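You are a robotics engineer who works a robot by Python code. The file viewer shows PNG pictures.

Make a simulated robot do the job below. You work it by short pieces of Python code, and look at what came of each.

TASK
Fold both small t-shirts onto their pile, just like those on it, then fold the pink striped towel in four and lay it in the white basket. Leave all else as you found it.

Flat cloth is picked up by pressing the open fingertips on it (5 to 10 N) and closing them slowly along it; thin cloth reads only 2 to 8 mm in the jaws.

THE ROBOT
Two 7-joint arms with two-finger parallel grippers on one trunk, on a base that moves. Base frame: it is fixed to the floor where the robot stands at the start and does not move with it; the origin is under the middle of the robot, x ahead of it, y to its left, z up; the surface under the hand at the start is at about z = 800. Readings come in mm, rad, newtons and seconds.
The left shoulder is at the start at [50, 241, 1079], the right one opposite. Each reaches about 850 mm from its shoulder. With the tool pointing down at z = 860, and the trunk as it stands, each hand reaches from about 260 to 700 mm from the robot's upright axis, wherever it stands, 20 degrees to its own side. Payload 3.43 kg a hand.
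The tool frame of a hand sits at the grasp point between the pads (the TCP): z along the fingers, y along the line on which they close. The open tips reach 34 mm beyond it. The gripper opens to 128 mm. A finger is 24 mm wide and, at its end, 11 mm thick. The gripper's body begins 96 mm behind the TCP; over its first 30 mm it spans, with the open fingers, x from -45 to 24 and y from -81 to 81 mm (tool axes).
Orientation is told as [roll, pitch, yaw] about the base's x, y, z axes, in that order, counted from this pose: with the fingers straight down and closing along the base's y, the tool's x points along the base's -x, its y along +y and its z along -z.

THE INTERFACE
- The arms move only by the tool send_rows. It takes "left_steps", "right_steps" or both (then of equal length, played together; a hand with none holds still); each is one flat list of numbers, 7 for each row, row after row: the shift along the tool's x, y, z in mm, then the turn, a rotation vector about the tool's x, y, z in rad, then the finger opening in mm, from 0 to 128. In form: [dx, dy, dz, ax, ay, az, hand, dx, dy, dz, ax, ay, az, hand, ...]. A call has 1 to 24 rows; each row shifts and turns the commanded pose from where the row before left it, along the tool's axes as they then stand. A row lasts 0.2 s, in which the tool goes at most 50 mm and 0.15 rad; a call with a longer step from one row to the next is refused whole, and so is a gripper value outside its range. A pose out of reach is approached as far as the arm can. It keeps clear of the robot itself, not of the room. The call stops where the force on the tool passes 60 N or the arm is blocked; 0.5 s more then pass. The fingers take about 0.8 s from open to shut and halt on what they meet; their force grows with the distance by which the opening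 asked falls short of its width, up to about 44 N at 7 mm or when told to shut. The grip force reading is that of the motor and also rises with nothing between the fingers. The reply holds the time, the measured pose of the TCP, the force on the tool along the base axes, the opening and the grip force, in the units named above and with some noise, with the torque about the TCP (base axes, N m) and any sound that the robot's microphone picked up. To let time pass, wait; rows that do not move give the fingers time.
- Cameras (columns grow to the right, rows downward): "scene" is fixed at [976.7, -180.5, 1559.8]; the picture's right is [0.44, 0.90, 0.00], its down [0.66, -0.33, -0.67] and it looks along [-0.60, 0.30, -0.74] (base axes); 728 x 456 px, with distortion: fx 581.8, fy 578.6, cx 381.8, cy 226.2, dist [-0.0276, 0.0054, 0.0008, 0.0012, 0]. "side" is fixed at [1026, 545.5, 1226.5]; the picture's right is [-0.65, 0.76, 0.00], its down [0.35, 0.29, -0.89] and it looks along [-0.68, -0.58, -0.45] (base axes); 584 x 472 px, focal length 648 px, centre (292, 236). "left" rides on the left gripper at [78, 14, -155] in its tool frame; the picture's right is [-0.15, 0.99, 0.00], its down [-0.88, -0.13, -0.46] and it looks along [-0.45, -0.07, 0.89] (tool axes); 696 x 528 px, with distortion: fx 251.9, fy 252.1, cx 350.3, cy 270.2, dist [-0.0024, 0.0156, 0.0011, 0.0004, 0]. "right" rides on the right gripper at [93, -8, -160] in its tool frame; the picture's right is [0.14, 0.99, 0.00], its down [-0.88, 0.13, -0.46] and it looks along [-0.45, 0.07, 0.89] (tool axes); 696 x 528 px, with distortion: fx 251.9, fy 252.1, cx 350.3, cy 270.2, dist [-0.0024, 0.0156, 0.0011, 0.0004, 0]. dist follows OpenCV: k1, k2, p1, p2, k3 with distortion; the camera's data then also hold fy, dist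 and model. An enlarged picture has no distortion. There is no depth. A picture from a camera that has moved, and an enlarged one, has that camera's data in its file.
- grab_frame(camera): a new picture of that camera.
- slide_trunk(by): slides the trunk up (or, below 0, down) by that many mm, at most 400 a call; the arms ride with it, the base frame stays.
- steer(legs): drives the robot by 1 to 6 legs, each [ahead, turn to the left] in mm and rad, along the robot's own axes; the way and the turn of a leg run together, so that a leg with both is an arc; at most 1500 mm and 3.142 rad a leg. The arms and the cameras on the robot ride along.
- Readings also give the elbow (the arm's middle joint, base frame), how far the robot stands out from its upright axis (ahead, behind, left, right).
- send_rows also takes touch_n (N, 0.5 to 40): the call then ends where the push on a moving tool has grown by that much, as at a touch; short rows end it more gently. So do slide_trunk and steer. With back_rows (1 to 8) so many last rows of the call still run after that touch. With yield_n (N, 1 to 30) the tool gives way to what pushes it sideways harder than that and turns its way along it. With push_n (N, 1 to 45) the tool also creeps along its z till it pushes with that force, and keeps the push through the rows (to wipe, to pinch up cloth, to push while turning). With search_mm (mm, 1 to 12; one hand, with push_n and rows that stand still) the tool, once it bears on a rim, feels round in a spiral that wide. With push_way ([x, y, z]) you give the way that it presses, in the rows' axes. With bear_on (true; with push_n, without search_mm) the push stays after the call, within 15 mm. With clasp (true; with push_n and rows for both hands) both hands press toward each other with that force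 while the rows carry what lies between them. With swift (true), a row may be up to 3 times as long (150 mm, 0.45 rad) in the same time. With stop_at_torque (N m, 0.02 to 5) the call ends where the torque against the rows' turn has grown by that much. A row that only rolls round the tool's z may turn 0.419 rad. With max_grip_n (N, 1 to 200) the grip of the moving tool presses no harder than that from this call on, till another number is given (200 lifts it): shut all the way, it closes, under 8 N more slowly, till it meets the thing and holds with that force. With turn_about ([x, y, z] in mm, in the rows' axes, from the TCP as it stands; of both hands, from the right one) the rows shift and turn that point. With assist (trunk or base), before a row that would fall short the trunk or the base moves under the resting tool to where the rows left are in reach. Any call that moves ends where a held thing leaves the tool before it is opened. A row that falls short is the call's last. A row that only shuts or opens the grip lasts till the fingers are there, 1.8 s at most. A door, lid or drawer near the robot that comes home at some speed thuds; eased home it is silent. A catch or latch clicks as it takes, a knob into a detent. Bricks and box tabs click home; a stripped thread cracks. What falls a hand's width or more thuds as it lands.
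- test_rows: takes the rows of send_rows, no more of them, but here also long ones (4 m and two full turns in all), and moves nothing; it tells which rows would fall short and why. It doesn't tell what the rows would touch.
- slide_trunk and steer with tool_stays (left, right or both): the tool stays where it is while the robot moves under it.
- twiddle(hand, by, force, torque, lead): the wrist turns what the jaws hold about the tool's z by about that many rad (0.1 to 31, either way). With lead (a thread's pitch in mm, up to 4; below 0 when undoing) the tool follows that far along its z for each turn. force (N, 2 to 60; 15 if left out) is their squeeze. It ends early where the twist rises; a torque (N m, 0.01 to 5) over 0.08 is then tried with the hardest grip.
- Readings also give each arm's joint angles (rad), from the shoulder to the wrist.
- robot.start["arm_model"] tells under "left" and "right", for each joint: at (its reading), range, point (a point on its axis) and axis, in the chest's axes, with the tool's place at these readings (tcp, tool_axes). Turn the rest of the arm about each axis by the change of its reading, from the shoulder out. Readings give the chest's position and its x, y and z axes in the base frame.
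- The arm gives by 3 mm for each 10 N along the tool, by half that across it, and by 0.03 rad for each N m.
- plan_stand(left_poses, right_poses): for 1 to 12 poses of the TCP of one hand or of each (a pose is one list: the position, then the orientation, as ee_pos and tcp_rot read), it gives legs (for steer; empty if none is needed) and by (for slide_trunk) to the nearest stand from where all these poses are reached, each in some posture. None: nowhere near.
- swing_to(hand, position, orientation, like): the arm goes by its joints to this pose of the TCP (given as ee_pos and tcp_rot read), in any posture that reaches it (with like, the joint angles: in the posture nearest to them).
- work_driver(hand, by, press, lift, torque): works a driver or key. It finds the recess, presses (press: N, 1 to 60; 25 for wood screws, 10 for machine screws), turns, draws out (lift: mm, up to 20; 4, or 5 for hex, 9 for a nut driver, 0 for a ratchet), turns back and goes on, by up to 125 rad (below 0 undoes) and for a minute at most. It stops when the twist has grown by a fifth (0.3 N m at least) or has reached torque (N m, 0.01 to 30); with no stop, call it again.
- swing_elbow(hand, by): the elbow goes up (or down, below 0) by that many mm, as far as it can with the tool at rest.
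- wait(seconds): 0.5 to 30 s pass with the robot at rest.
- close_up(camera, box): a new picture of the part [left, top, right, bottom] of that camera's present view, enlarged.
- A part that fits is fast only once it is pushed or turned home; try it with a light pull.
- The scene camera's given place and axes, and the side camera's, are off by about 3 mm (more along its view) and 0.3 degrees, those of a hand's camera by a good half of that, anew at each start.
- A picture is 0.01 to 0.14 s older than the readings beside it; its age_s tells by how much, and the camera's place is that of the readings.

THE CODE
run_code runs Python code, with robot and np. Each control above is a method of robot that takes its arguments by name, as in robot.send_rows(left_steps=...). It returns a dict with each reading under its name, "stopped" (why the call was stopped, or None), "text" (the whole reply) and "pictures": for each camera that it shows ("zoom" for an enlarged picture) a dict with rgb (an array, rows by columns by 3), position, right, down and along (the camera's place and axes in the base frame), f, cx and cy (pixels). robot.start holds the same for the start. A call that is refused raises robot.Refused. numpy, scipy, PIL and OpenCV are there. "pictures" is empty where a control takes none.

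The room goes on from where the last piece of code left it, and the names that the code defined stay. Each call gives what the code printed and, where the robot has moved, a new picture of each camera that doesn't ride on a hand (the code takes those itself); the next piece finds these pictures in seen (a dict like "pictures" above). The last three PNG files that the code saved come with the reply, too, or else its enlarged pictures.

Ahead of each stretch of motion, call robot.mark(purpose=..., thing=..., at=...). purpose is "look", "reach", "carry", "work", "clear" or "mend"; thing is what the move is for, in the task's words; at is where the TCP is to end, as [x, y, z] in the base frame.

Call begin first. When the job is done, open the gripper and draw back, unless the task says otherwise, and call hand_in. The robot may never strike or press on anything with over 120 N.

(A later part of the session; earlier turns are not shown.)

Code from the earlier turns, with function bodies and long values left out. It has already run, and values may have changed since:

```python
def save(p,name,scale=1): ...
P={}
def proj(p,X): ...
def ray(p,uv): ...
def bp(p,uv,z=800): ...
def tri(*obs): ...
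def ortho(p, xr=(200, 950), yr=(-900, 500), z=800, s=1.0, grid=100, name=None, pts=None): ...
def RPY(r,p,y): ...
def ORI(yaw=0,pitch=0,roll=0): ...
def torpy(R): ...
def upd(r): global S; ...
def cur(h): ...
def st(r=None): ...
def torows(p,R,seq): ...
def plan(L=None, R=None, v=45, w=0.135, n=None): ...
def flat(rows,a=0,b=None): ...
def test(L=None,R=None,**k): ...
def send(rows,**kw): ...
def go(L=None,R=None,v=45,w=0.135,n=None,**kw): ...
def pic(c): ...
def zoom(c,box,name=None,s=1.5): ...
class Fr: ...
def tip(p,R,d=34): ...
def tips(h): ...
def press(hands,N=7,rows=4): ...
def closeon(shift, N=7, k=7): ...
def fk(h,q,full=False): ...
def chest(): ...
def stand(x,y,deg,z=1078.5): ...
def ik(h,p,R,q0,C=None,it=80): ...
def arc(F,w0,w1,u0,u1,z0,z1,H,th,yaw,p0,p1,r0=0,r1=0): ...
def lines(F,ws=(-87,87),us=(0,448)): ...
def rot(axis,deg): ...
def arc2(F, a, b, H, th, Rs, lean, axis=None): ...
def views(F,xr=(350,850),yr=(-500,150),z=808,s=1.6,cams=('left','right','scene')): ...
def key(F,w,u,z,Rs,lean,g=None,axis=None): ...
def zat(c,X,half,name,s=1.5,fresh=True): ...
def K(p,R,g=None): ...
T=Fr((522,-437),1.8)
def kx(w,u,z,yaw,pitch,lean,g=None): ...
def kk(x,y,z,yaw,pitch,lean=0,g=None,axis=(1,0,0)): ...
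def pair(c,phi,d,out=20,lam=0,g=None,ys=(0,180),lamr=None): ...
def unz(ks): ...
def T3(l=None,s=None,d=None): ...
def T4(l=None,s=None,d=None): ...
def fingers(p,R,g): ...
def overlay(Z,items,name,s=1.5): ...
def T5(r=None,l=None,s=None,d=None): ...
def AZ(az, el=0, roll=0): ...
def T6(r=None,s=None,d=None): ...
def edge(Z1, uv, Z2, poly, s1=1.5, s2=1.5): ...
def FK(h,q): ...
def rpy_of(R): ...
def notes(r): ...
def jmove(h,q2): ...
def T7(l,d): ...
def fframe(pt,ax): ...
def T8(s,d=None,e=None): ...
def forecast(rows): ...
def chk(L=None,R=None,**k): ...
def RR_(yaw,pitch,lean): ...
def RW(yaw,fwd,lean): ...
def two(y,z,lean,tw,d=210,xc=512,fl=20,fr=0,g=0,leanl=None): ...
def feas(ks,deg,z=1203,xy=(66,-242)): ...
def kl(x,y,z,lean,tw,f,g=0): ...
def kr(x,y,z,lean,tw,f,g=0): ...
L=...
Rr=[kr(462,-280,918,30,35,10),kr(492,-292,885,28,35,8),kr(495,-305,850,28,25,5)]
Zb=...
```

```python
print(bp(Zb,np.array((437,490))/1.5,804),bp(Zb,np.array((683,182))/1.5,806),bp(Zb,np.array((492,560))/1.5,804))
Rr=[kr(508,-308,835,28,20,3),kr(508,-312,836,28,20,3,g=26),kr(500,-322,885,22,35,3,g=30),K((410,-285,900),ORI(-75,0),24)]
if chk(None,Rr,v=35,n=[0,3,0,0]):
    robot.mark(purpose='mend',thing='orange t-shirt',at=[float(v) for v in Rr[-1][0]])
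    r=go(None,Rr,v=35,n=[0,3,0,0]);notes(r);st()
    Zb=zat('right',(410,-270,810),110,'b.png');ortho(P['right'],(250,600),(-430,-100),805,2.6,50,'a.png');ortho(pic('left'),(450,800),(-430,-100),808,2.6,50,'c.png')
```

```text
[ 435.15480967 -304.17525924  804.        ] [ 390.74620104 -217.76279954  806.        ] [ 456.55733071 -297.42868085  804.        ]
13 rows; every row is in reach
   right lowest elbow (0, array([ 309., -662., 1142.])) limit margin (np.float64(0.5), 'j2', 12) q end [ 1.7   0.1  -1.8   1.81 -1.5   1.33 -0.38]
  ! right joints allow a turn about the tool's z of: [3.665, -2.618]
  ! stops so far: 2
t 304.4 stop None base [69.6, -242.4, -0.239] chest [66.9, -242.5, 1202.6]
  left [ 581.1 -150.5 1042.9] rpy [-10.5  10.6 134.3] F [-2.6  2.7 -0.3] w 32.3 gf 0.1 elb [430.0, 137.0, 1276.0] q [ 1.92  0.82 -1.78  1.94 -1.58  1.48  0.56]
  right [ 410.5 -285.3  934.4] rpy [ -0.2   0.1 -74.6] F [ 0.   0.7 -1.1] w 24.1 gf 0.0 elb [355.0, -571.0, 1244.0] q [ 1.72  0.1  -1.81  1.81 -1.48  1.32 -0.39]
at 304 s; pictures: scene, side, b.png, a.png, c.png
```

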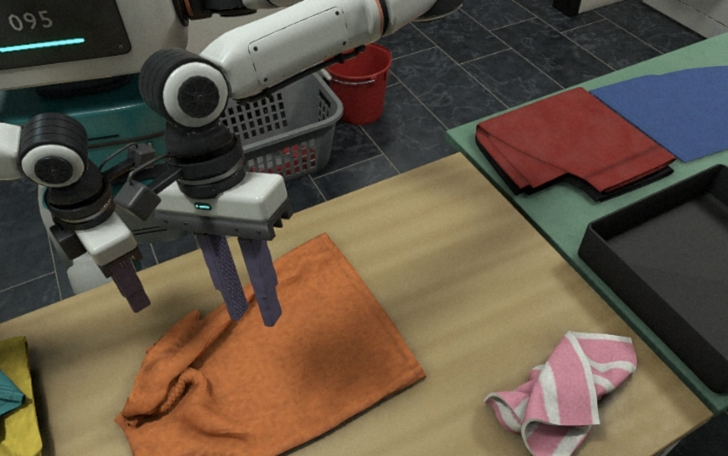

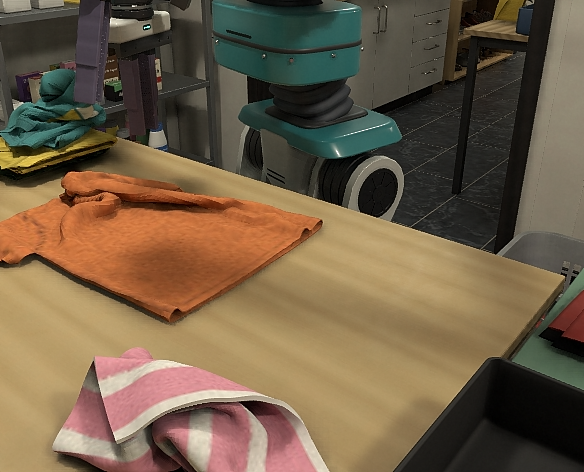

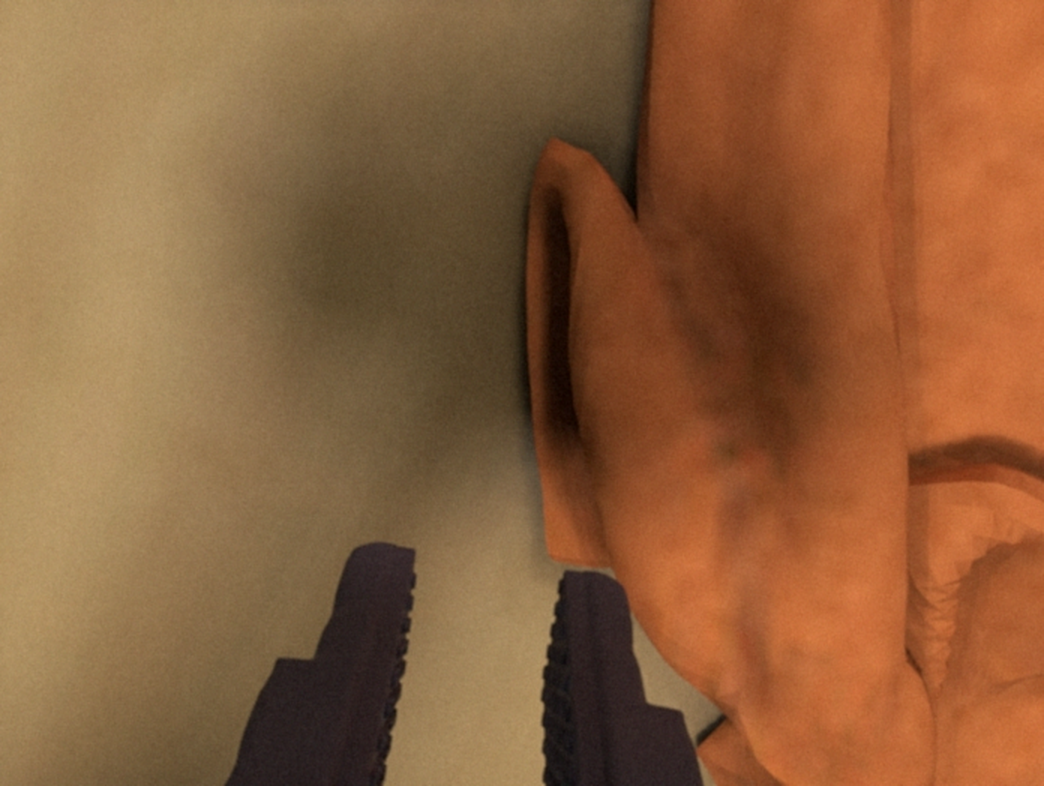

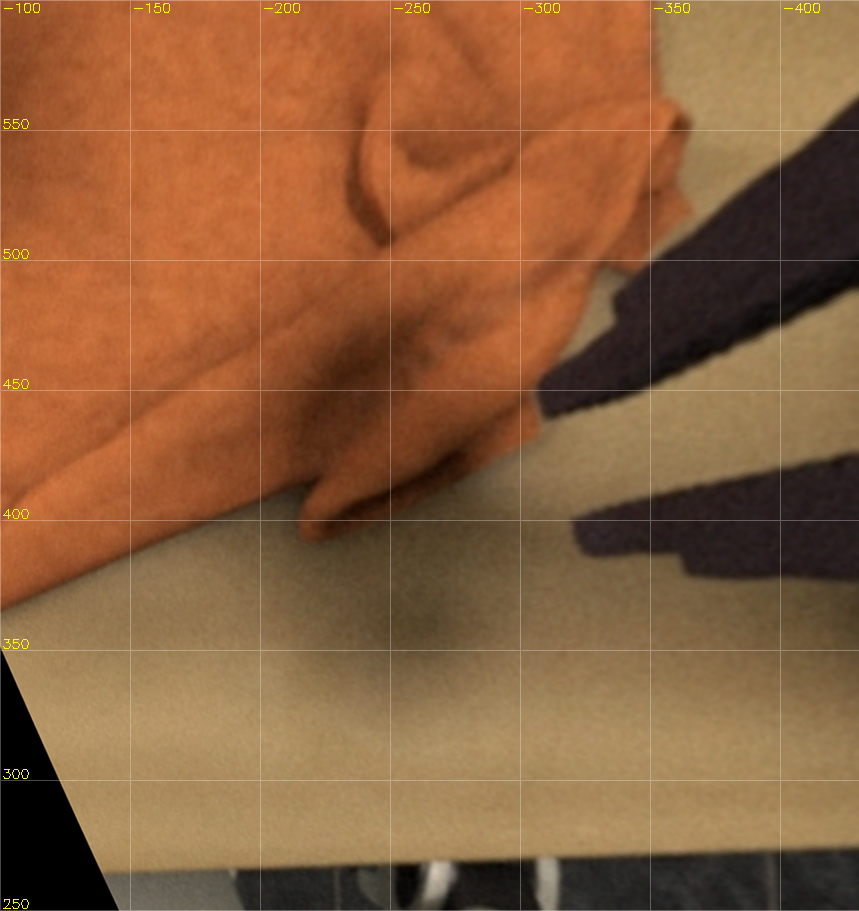

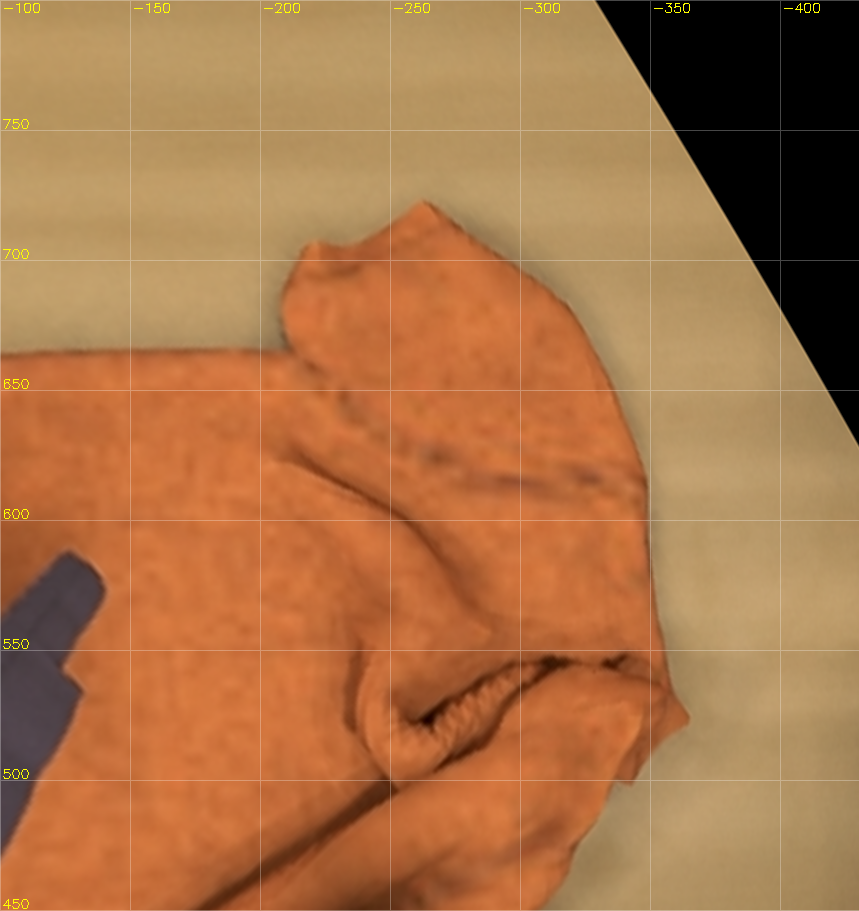

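```python
RRc=ORI(-63,0);n_in=np.array([.89,.45,0])
edge_pt=np.array([429.5,-296,0]);pRc=edge_pt+n_in*(8.5-17.5)+[0,0,807]
RLc=RW(120,20,0);pLc=np.array([648,-296,813.])
overlay(Zb,[(pRc,RRc,24)],'a.png')
L=[K(pLc+[-15,20,50],RLc,0),K(pLc,RLc,0)];Rr=[K(pRc+[-10,-5,35],RRc,24),K(pRc,RRc,24)]
chk(L+[K(pLc+[28,0,-4],RLc,0)],Rr+[K(pRc+[-120,-20,-3],RRc,24)],v=[45,20,20])
```

```text
15 rows; every row is in reach
   left lowest elbow (14, array([ 481.,  -36., 1174.])) limit margin (np.float64(0.59), 'j6', 0) q end [ 1.5   0.24 -1.93  1.27 -1.9   1.11  0.37]
   right lowest elbow (7, array([ 358., -571., 1191.])) limit margin (np.float64(0.35), 'j4', 14) q end [ 1.57  0.16 -2.04  2.16 -1.85  1.18 -0.22]
at 304 s; pictures: scene, side, a.png
```

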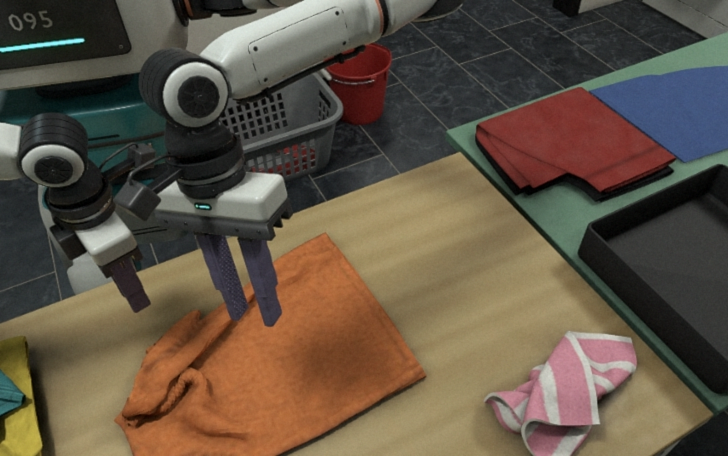

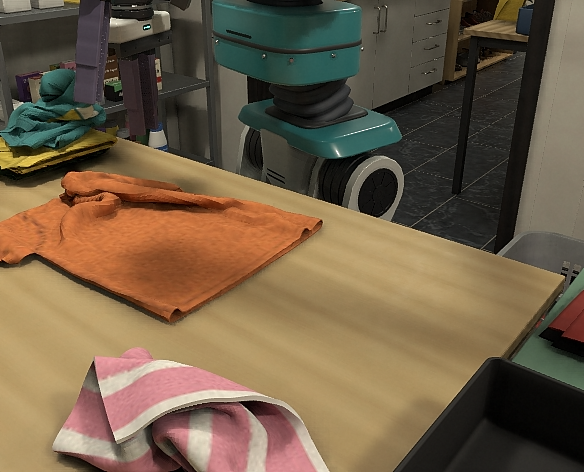

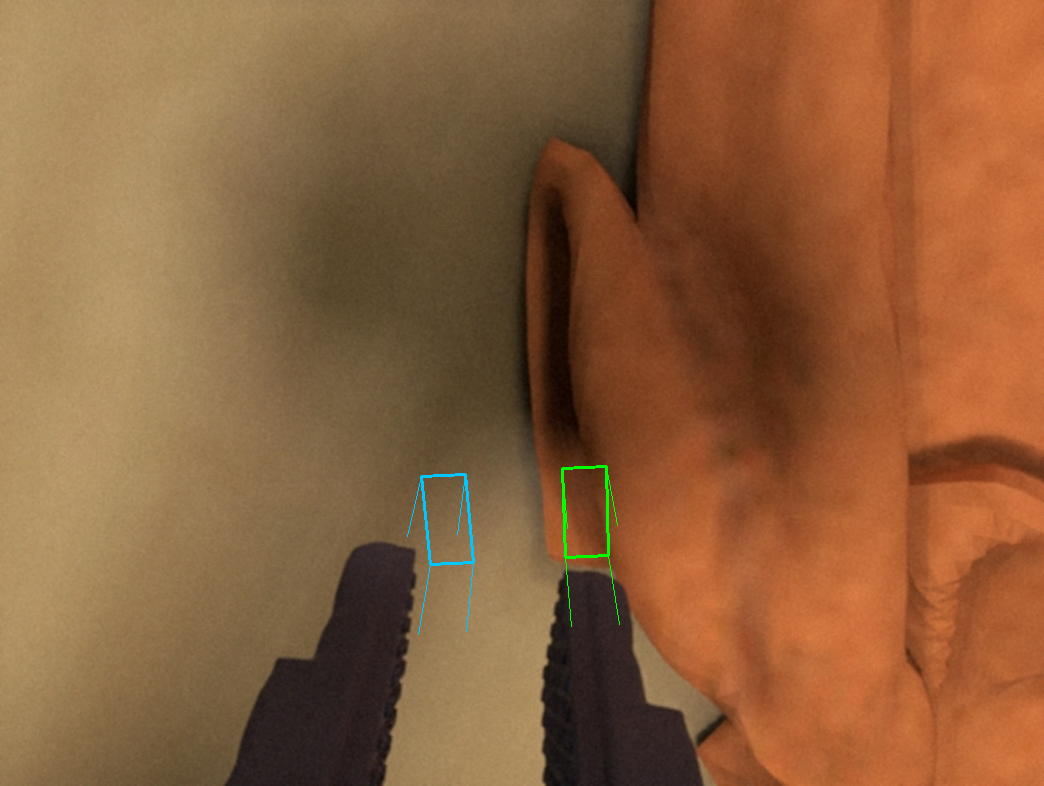

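```python
RRc=RW(-63,-4,0);pRc=edge_pt+n_in*(6.5-17.5)+[0,0,808]
L=[K(pLc+[-15,20,50],RLc,0),K(pLc,RLc,0)];Rr=[K(pRc+[-12,-6,35],RRc,24),K(pRc,RRc,24)]
robot.mark(purpose='work',thing='orange t-shirt',at=[float(v) for v in tip(pRc+[-115,-20,-3],RRc)])
r=go(L,Rr,v=[45,20]);notes(r)
r=press(['left','right'],N=6,rows=4);print(tips('left').round(1),tips('right').round(1))
a=tips('left');b=tips('right')
r=go([K(a+[26,-2,0],cur('left')[1],0)],[K(b+[-112,-20,0],RW(-80,-4,0),24)],v=14,push_n=6);notes(r);st();print(tips('left').round(1),tips('right').round(1))
ortho(pic('scene'),(230,800),(-430,100),806,1.7,50,'a.png');save(pic('right'),'b.png',1.5);zat('side',(520,-150,820),210,'c.png');
```

```text
! left joints allow a turn about the tool's z of: [3.491, -2.967]
  ! right joints allow a turn about the tool's z of: [3.665, -2.269]
  ! stops so far: 2
[ 650.7 -295.7  806.7] [ 419.4 -301.1  803.9]
  ! left joints allow a turn about the tool's z of: [3.316, -2.793]
  ! right joints allow a turn about the tool's z of: [3.142, -2.967]
  ! stops so far: 2
t 309.9 stop None base [69.6, -242.4, -0.239] chest [66.3, -242.2, 1203.1]
  left [ 664.6 -298.4  838.4] rpy [-17.6   9.9 118.5] F [-3.7  2.6  2.7] w 0.0 gf 33.9 elb [481.0, -40.0, 1173.0] q [ 1.5   0.23 -1.94  1.25 -1.9   1.1   0.38]
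  right [ 310.8 -321.2  838. ] rpy [ -3.8   0.9 -79.5] F [1.5 0.5 2.8] w 24.1 gf 0.7 elb [347.0, -602.0, 1182.0] q [ 1.53  0.2  -2.    2.09 -1.76  1.2  -0.07]
[ 676.3 -298.4  806.5] [ 308.5 -321.1  804.1]
at 310 s; pictures: scene, side, a.png, b.png, c.png
```

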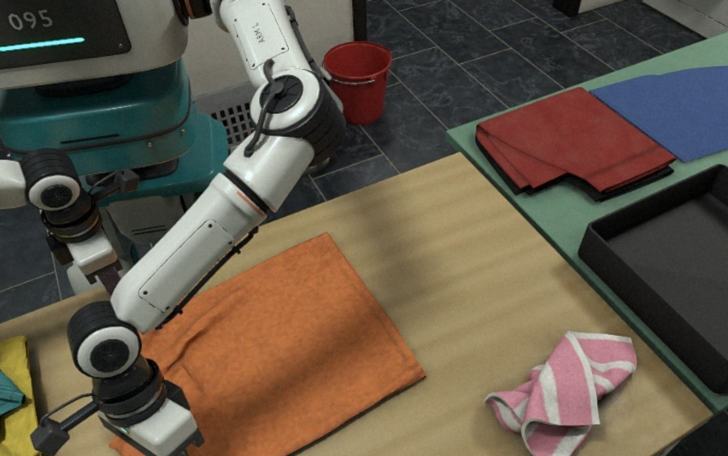

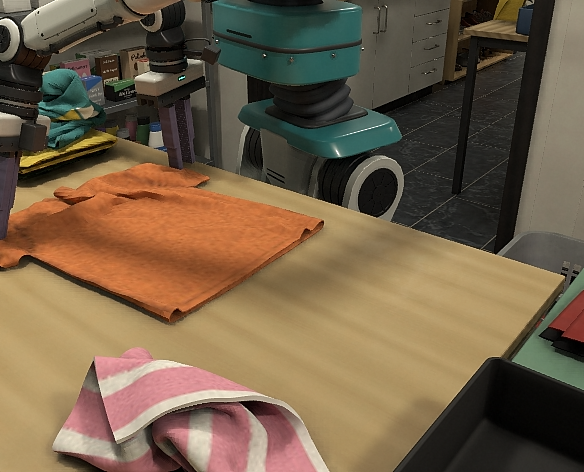

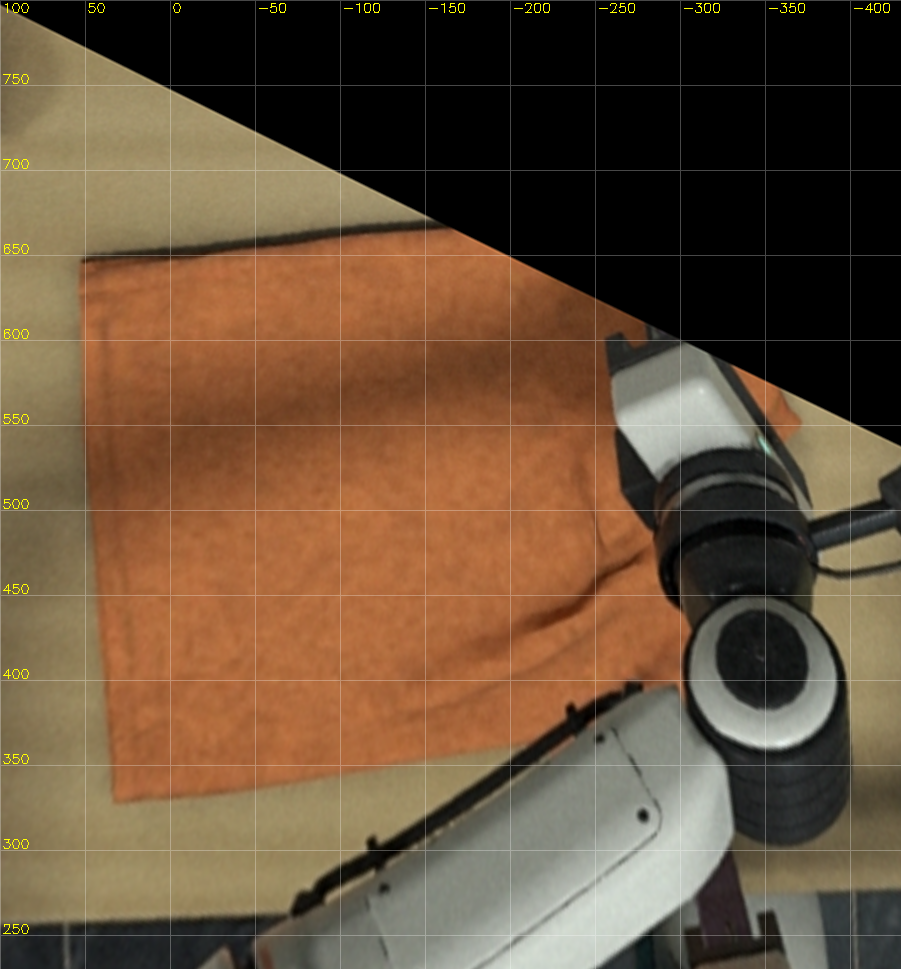

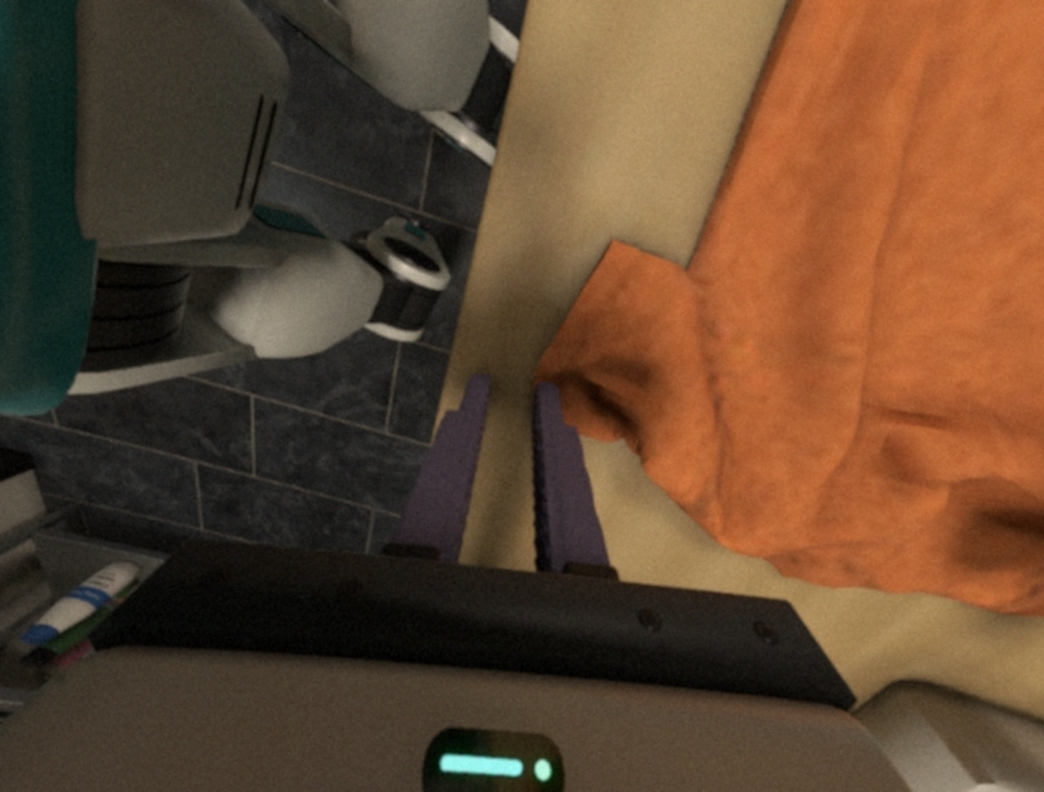

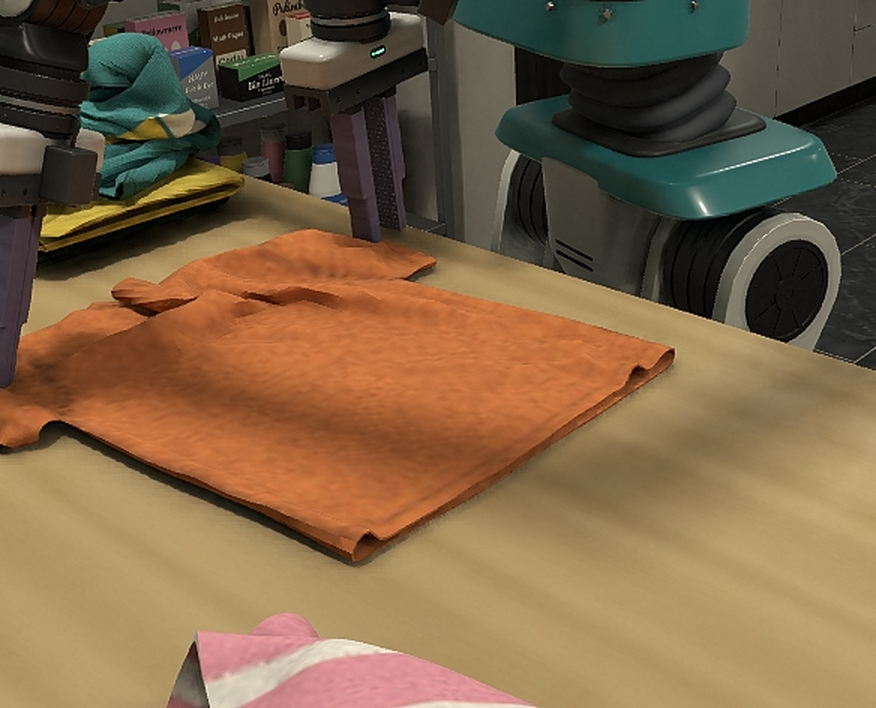

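```python
ortho(P['right'],(250,620),(-430,-130),808,2.6,50,'a.png');ortho(pic('left'),(420,800),(-430,-130),808,2.6,50,'b.png');zat('side',(500,-310,815),90,'c.png');
```

```text
at 310 s; pictures: a.png, b.png, c.png
```

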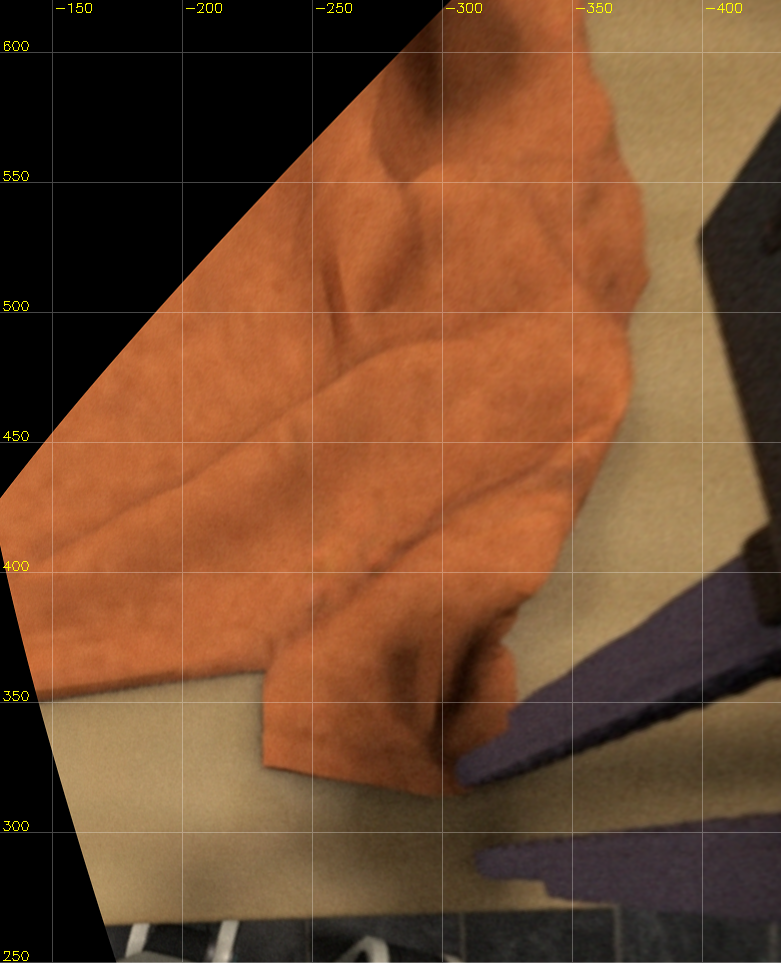

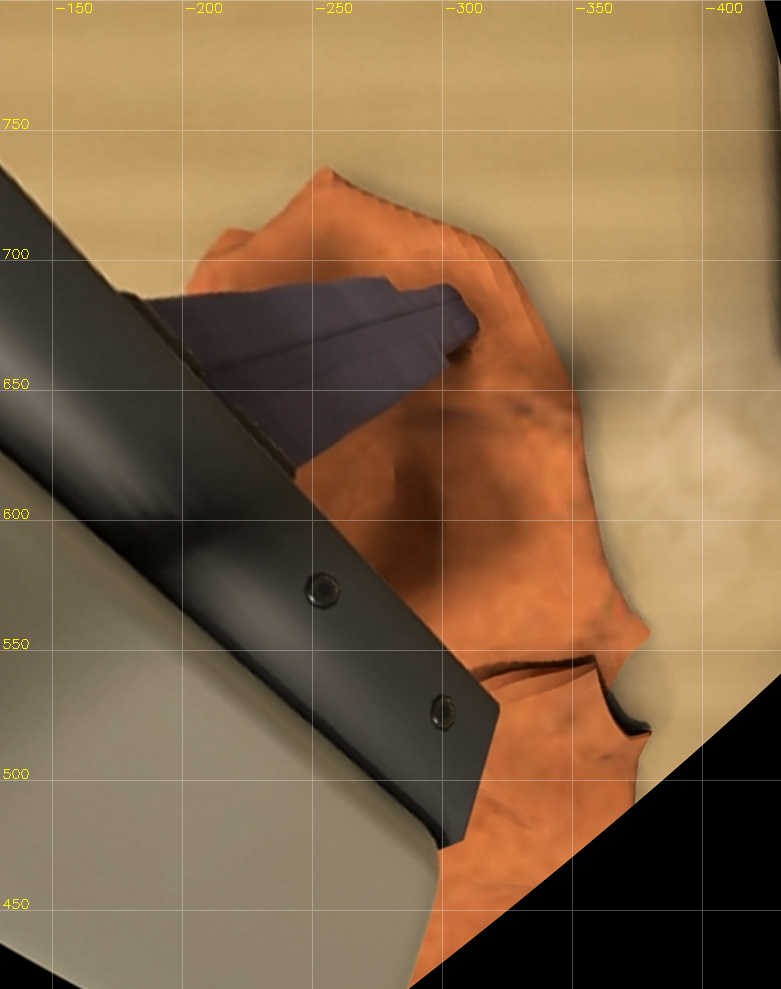

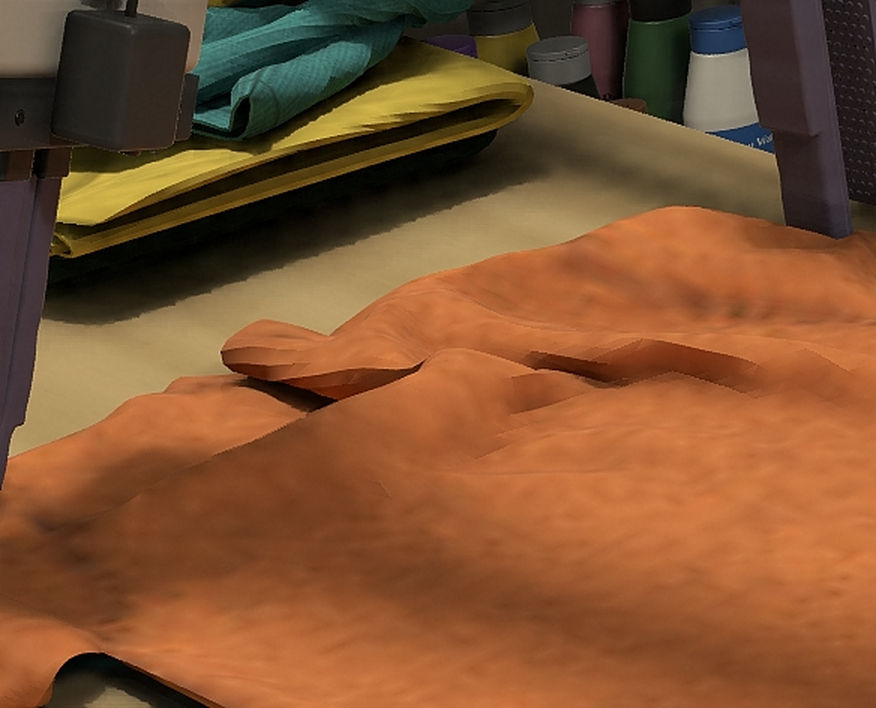

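```python
a=tips('left');b=tips('right')
robot.mark(purpose='work',thing='orange t-shirt',at=[float(v) for v in cur('right')[0]+[-22,6,0]])
r=go([K(a+[30,8,0],cur('left')[1],0)],[K(b+[-22,6,0],RW(-88,-4,0),24)],v=8,push_n=6);notes(r);st();print(tips('left').round(1),tips('right').round(1))
ortho(pic('right'),(250,620),(-430,-130),808,2.6,50,'a.png');ortho(pic('left'),(420,800),(-430,-130),808,2.6,50,'b.png');zat('side',(500,-270,815),130,'c.png');
```

```text
! left joints allow a turn about the tool's z of: [3.142, -2.793]
  ! right joints allow a turn about the tool's z of: [2.967, -3.142]
  ! stops so far: 2
t 311.4 stop None base [69.6, -242.4, -0.239] chest [66.6, -242.3, 1203.1]
  left [ 694.5 -289.7  838.7] rpy [-17.6   9.9 118.6] F [-3.1  2.   0.3] w 0.0 gf 33.8 elb [480.0, -43.0, 1168.0] q [ 1.48  0.22 -1.92  1.13 -1.86  1.08  0.26]
  right [ 289.8 -315.3  837.8] rpy [ -3.9   0.2 -88.3] F [ 1.8 -2.2  5.6] w 24.1 gf 0.7 elb [349.0, -595.0, 1175.0] q [ 1.51  0.17 -2.    2.14 -1.8   1.23  0.17]
[ 706.2 -289.7  806.8] [ 287.5 -315.3  803.9]
at 312 s; pictures: scene, side, a.png, b.png, c.png
```

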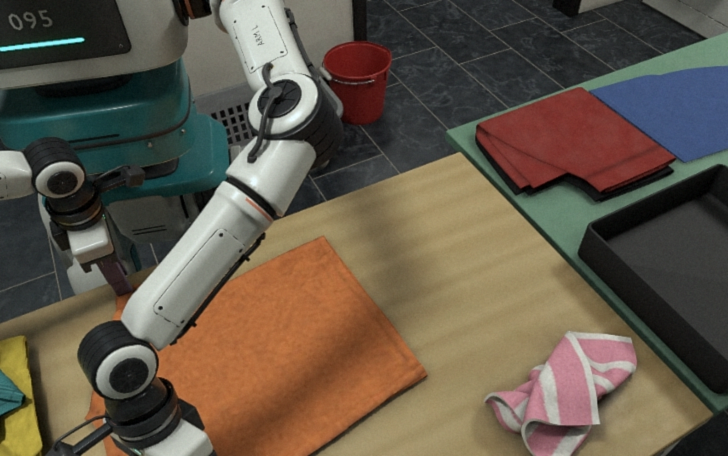

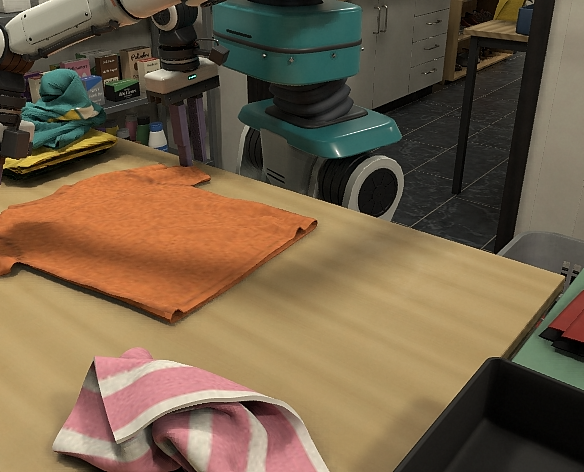

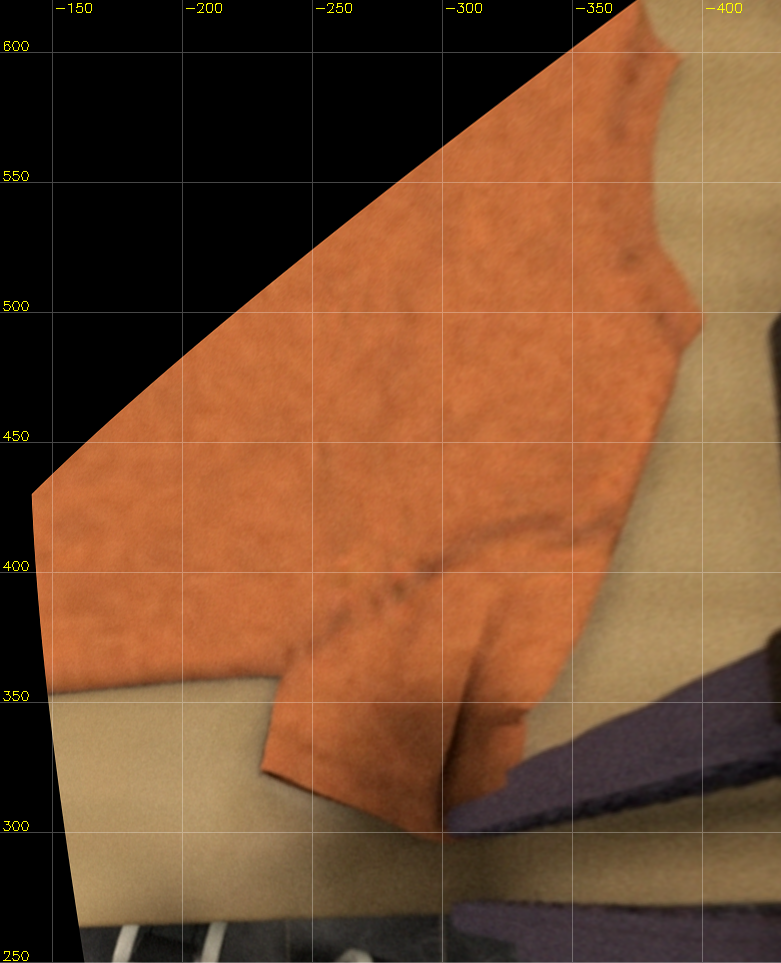

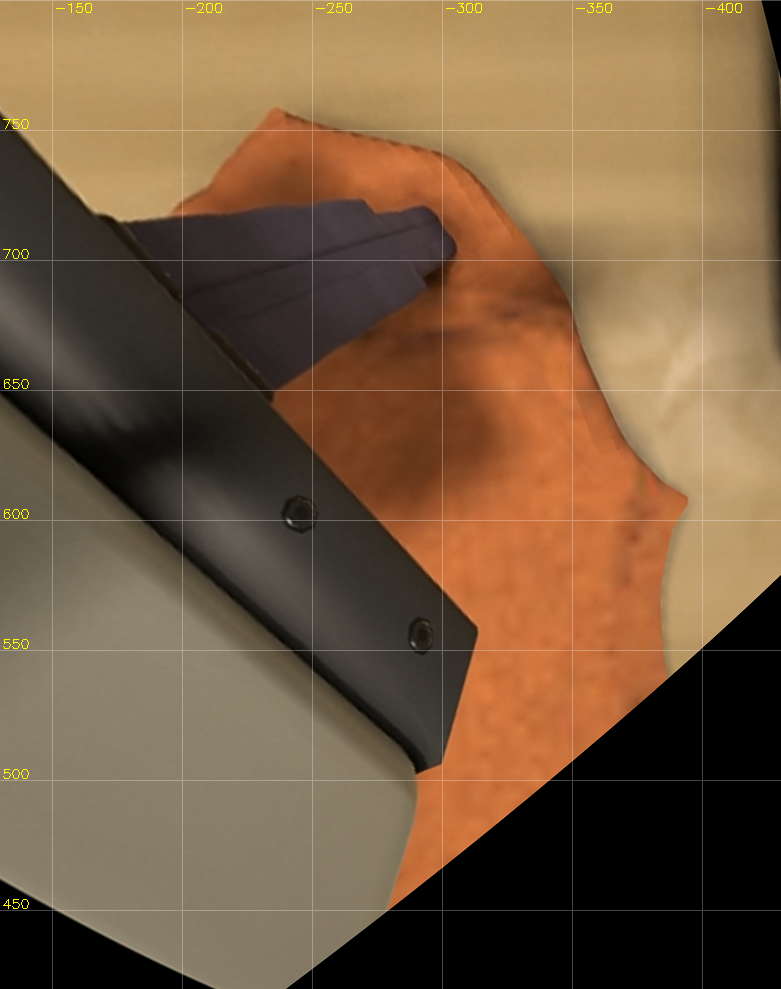

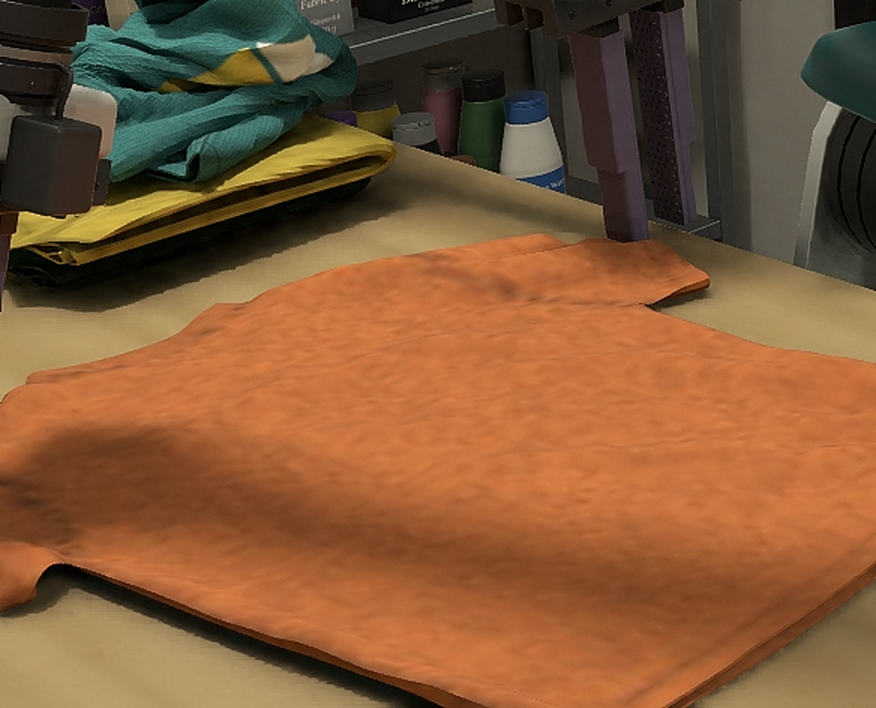

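```python
print(vars(T))
S1=pic('scene');S2=pic('side')
Zc=zoom('scene',[290,215,440,390],'a.png')
print('hem far',tri((S1,(427,376)),(S2,(172,322))),bp(S1,(427,376),805),'hem near',tri((S1,(324,236)),(S2,(317,222))),bp(S1,(324,236),806))
print('armpit far',bp(S2,(17,263),810),'armpit near',bp(S2,(192,186),806))
```

```text
{'O': array([ 522., -437.]), 'w': array([0.99950656, 0.03141076]), 'u': array([-0.03141076,  0.99950656]), 'deg': 1.8}
hem far (array([651.9,  51.6, 810.8]), [2.0, 2.0]) [647.2867354   54.21867183 805.        ] hem near (array([349.4,  20.3, 816.2]), [4.0, 4.0]) [335.84536295  25.17557207 806.        ]
armpit far [ 696.95293422 -207.17507653  810.        ] armpit near [ 367.12173844 -237.06175254  806.        ]
at 312 s; pictures: a.png
```

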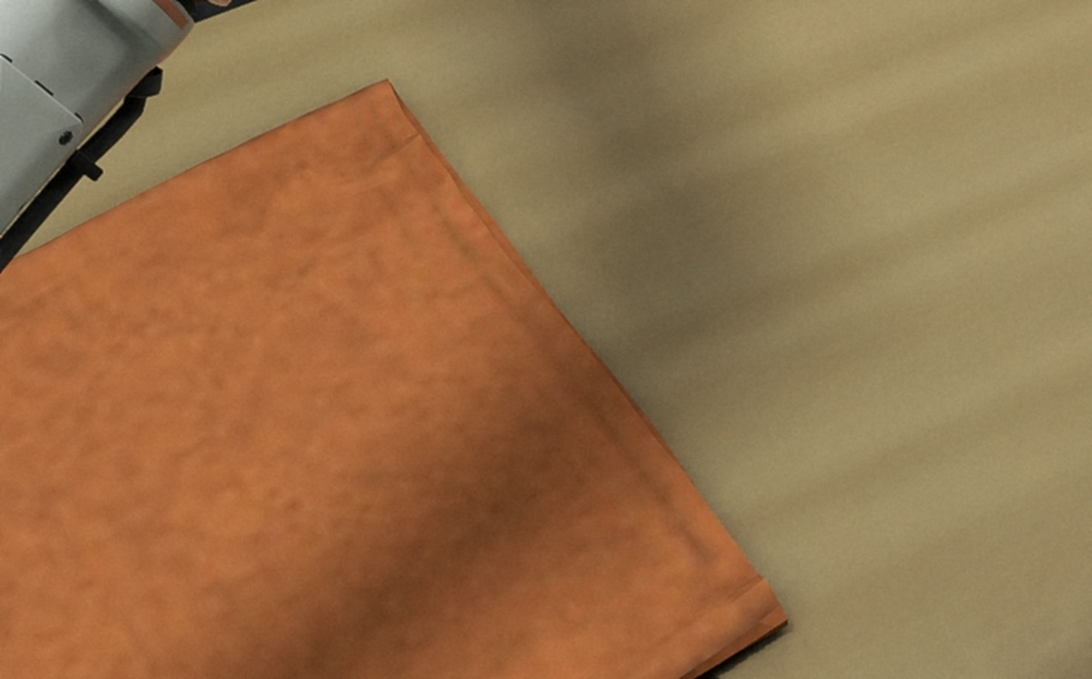

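```python
T=Fr((494,38),7.0)
def tobase(p,R,new):  # pose to hold now so that it arrives at (p,R) after the base goes to new=(x,y,deg)
    c,A=chest();A2=rot((0,0,1),new[2]);c2=np.array([new[0],new[1],c[2]]);M=A@A2.T
    return c+M@(np.array(p)-c2),M@R
newb=(112,-245,6.5)
RRn=ORI(-88+7,0);RLn=ORI(92+7,0)
pr,Rr_=tobase(tip(T(-190,-306,890),RRn),RRn,newb);pl2,Rl_=tobase(tip(T(-135,-48,900),RLn),RLn,newb);print(pr,pl2)
L=[(cur('left')[0]+[-10,5,60],None,20),(pl2,Rl_,28)];Rr=[(cur('right')[0]+[0,-5,40],None,30),(pr,Rr_,36)]
if chk(L,Rr):
    robot.mark(purpose='reach',thing='orange t-shirt',at=[float(v) for v in tip(T(-196,-306,804),RRn)])
    r=go(L,Rr);notes(r)
    r=upd(robot.steer(legs=[[46,np.radians(6.5)+0.239]]));notes(r);st()
    ortho(pic('right'),(250,620),(-430,-130),808,2.6,50,'a.png',lines(T,us=(-437,0)));ortho(pic('left'),(250,700),(-200,100),808,2.2,50,'b.png',lines(T,us=(-437,0)));ortho(pic('scene'),(230,800),(-430,100),806,1.7,50,'c.png',lines(T,us=(-437,0)))
```

```text
[ 268.28134655 -362.78598611  924.08970341] [ 380.28838716 -123.94743231  934.11080199]
10 rows; every row is in reach
   left lowest elbow (0, array([ 482.,  -32., 1187.])) limit margin (np.float64(0.03), 'j4', 9) q end [ 1.8   0.93 -1.96  2.48 -1.65  1.34  0.  ]
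   right lowest elbow (0, array([ 348., -600., 1188.])) limit margin (np.float64(0.08), 'j4', 9) q end [ 1.7   0.37 -1.86  2.44 -1.68  1.33  0.45]
  ! left joints allow a turn about the tool's z of: [2.967, -2.967]
  ! right joints allow a turn about the tool's z of: [2.618, -1.222]
  ! stops so far: 2
  ! stops so far: 2
t 316.0 stop None base [112.3, -244.3, 0.12] chest [111.7, -244.9, 1203.2]
  left [364.  -23.6 934.3] rpy [ 0.  -0.3 99.2] F [-3.6  1.6 -0.3] w 27.7 gf 0.0 elb [299.0, 261.0, 1240.0] q [ 1.8   0.93 -1.96  2.48 -1.65  1.34  0.  ]
  right [ 341.3 -286.9  921.8] rpy [ -0.5  -0.1 -80.6] F [-1.2 -1.4 -0.6] w 36.3 gf 0.1 elb [495.0, -535.0, 1230.0] q [ 1.68  0.37 -1.85  2.43 -1.68  1.33  0.45]
at 316 s; pictures: scene, side, a.png, b.png, c.png
```

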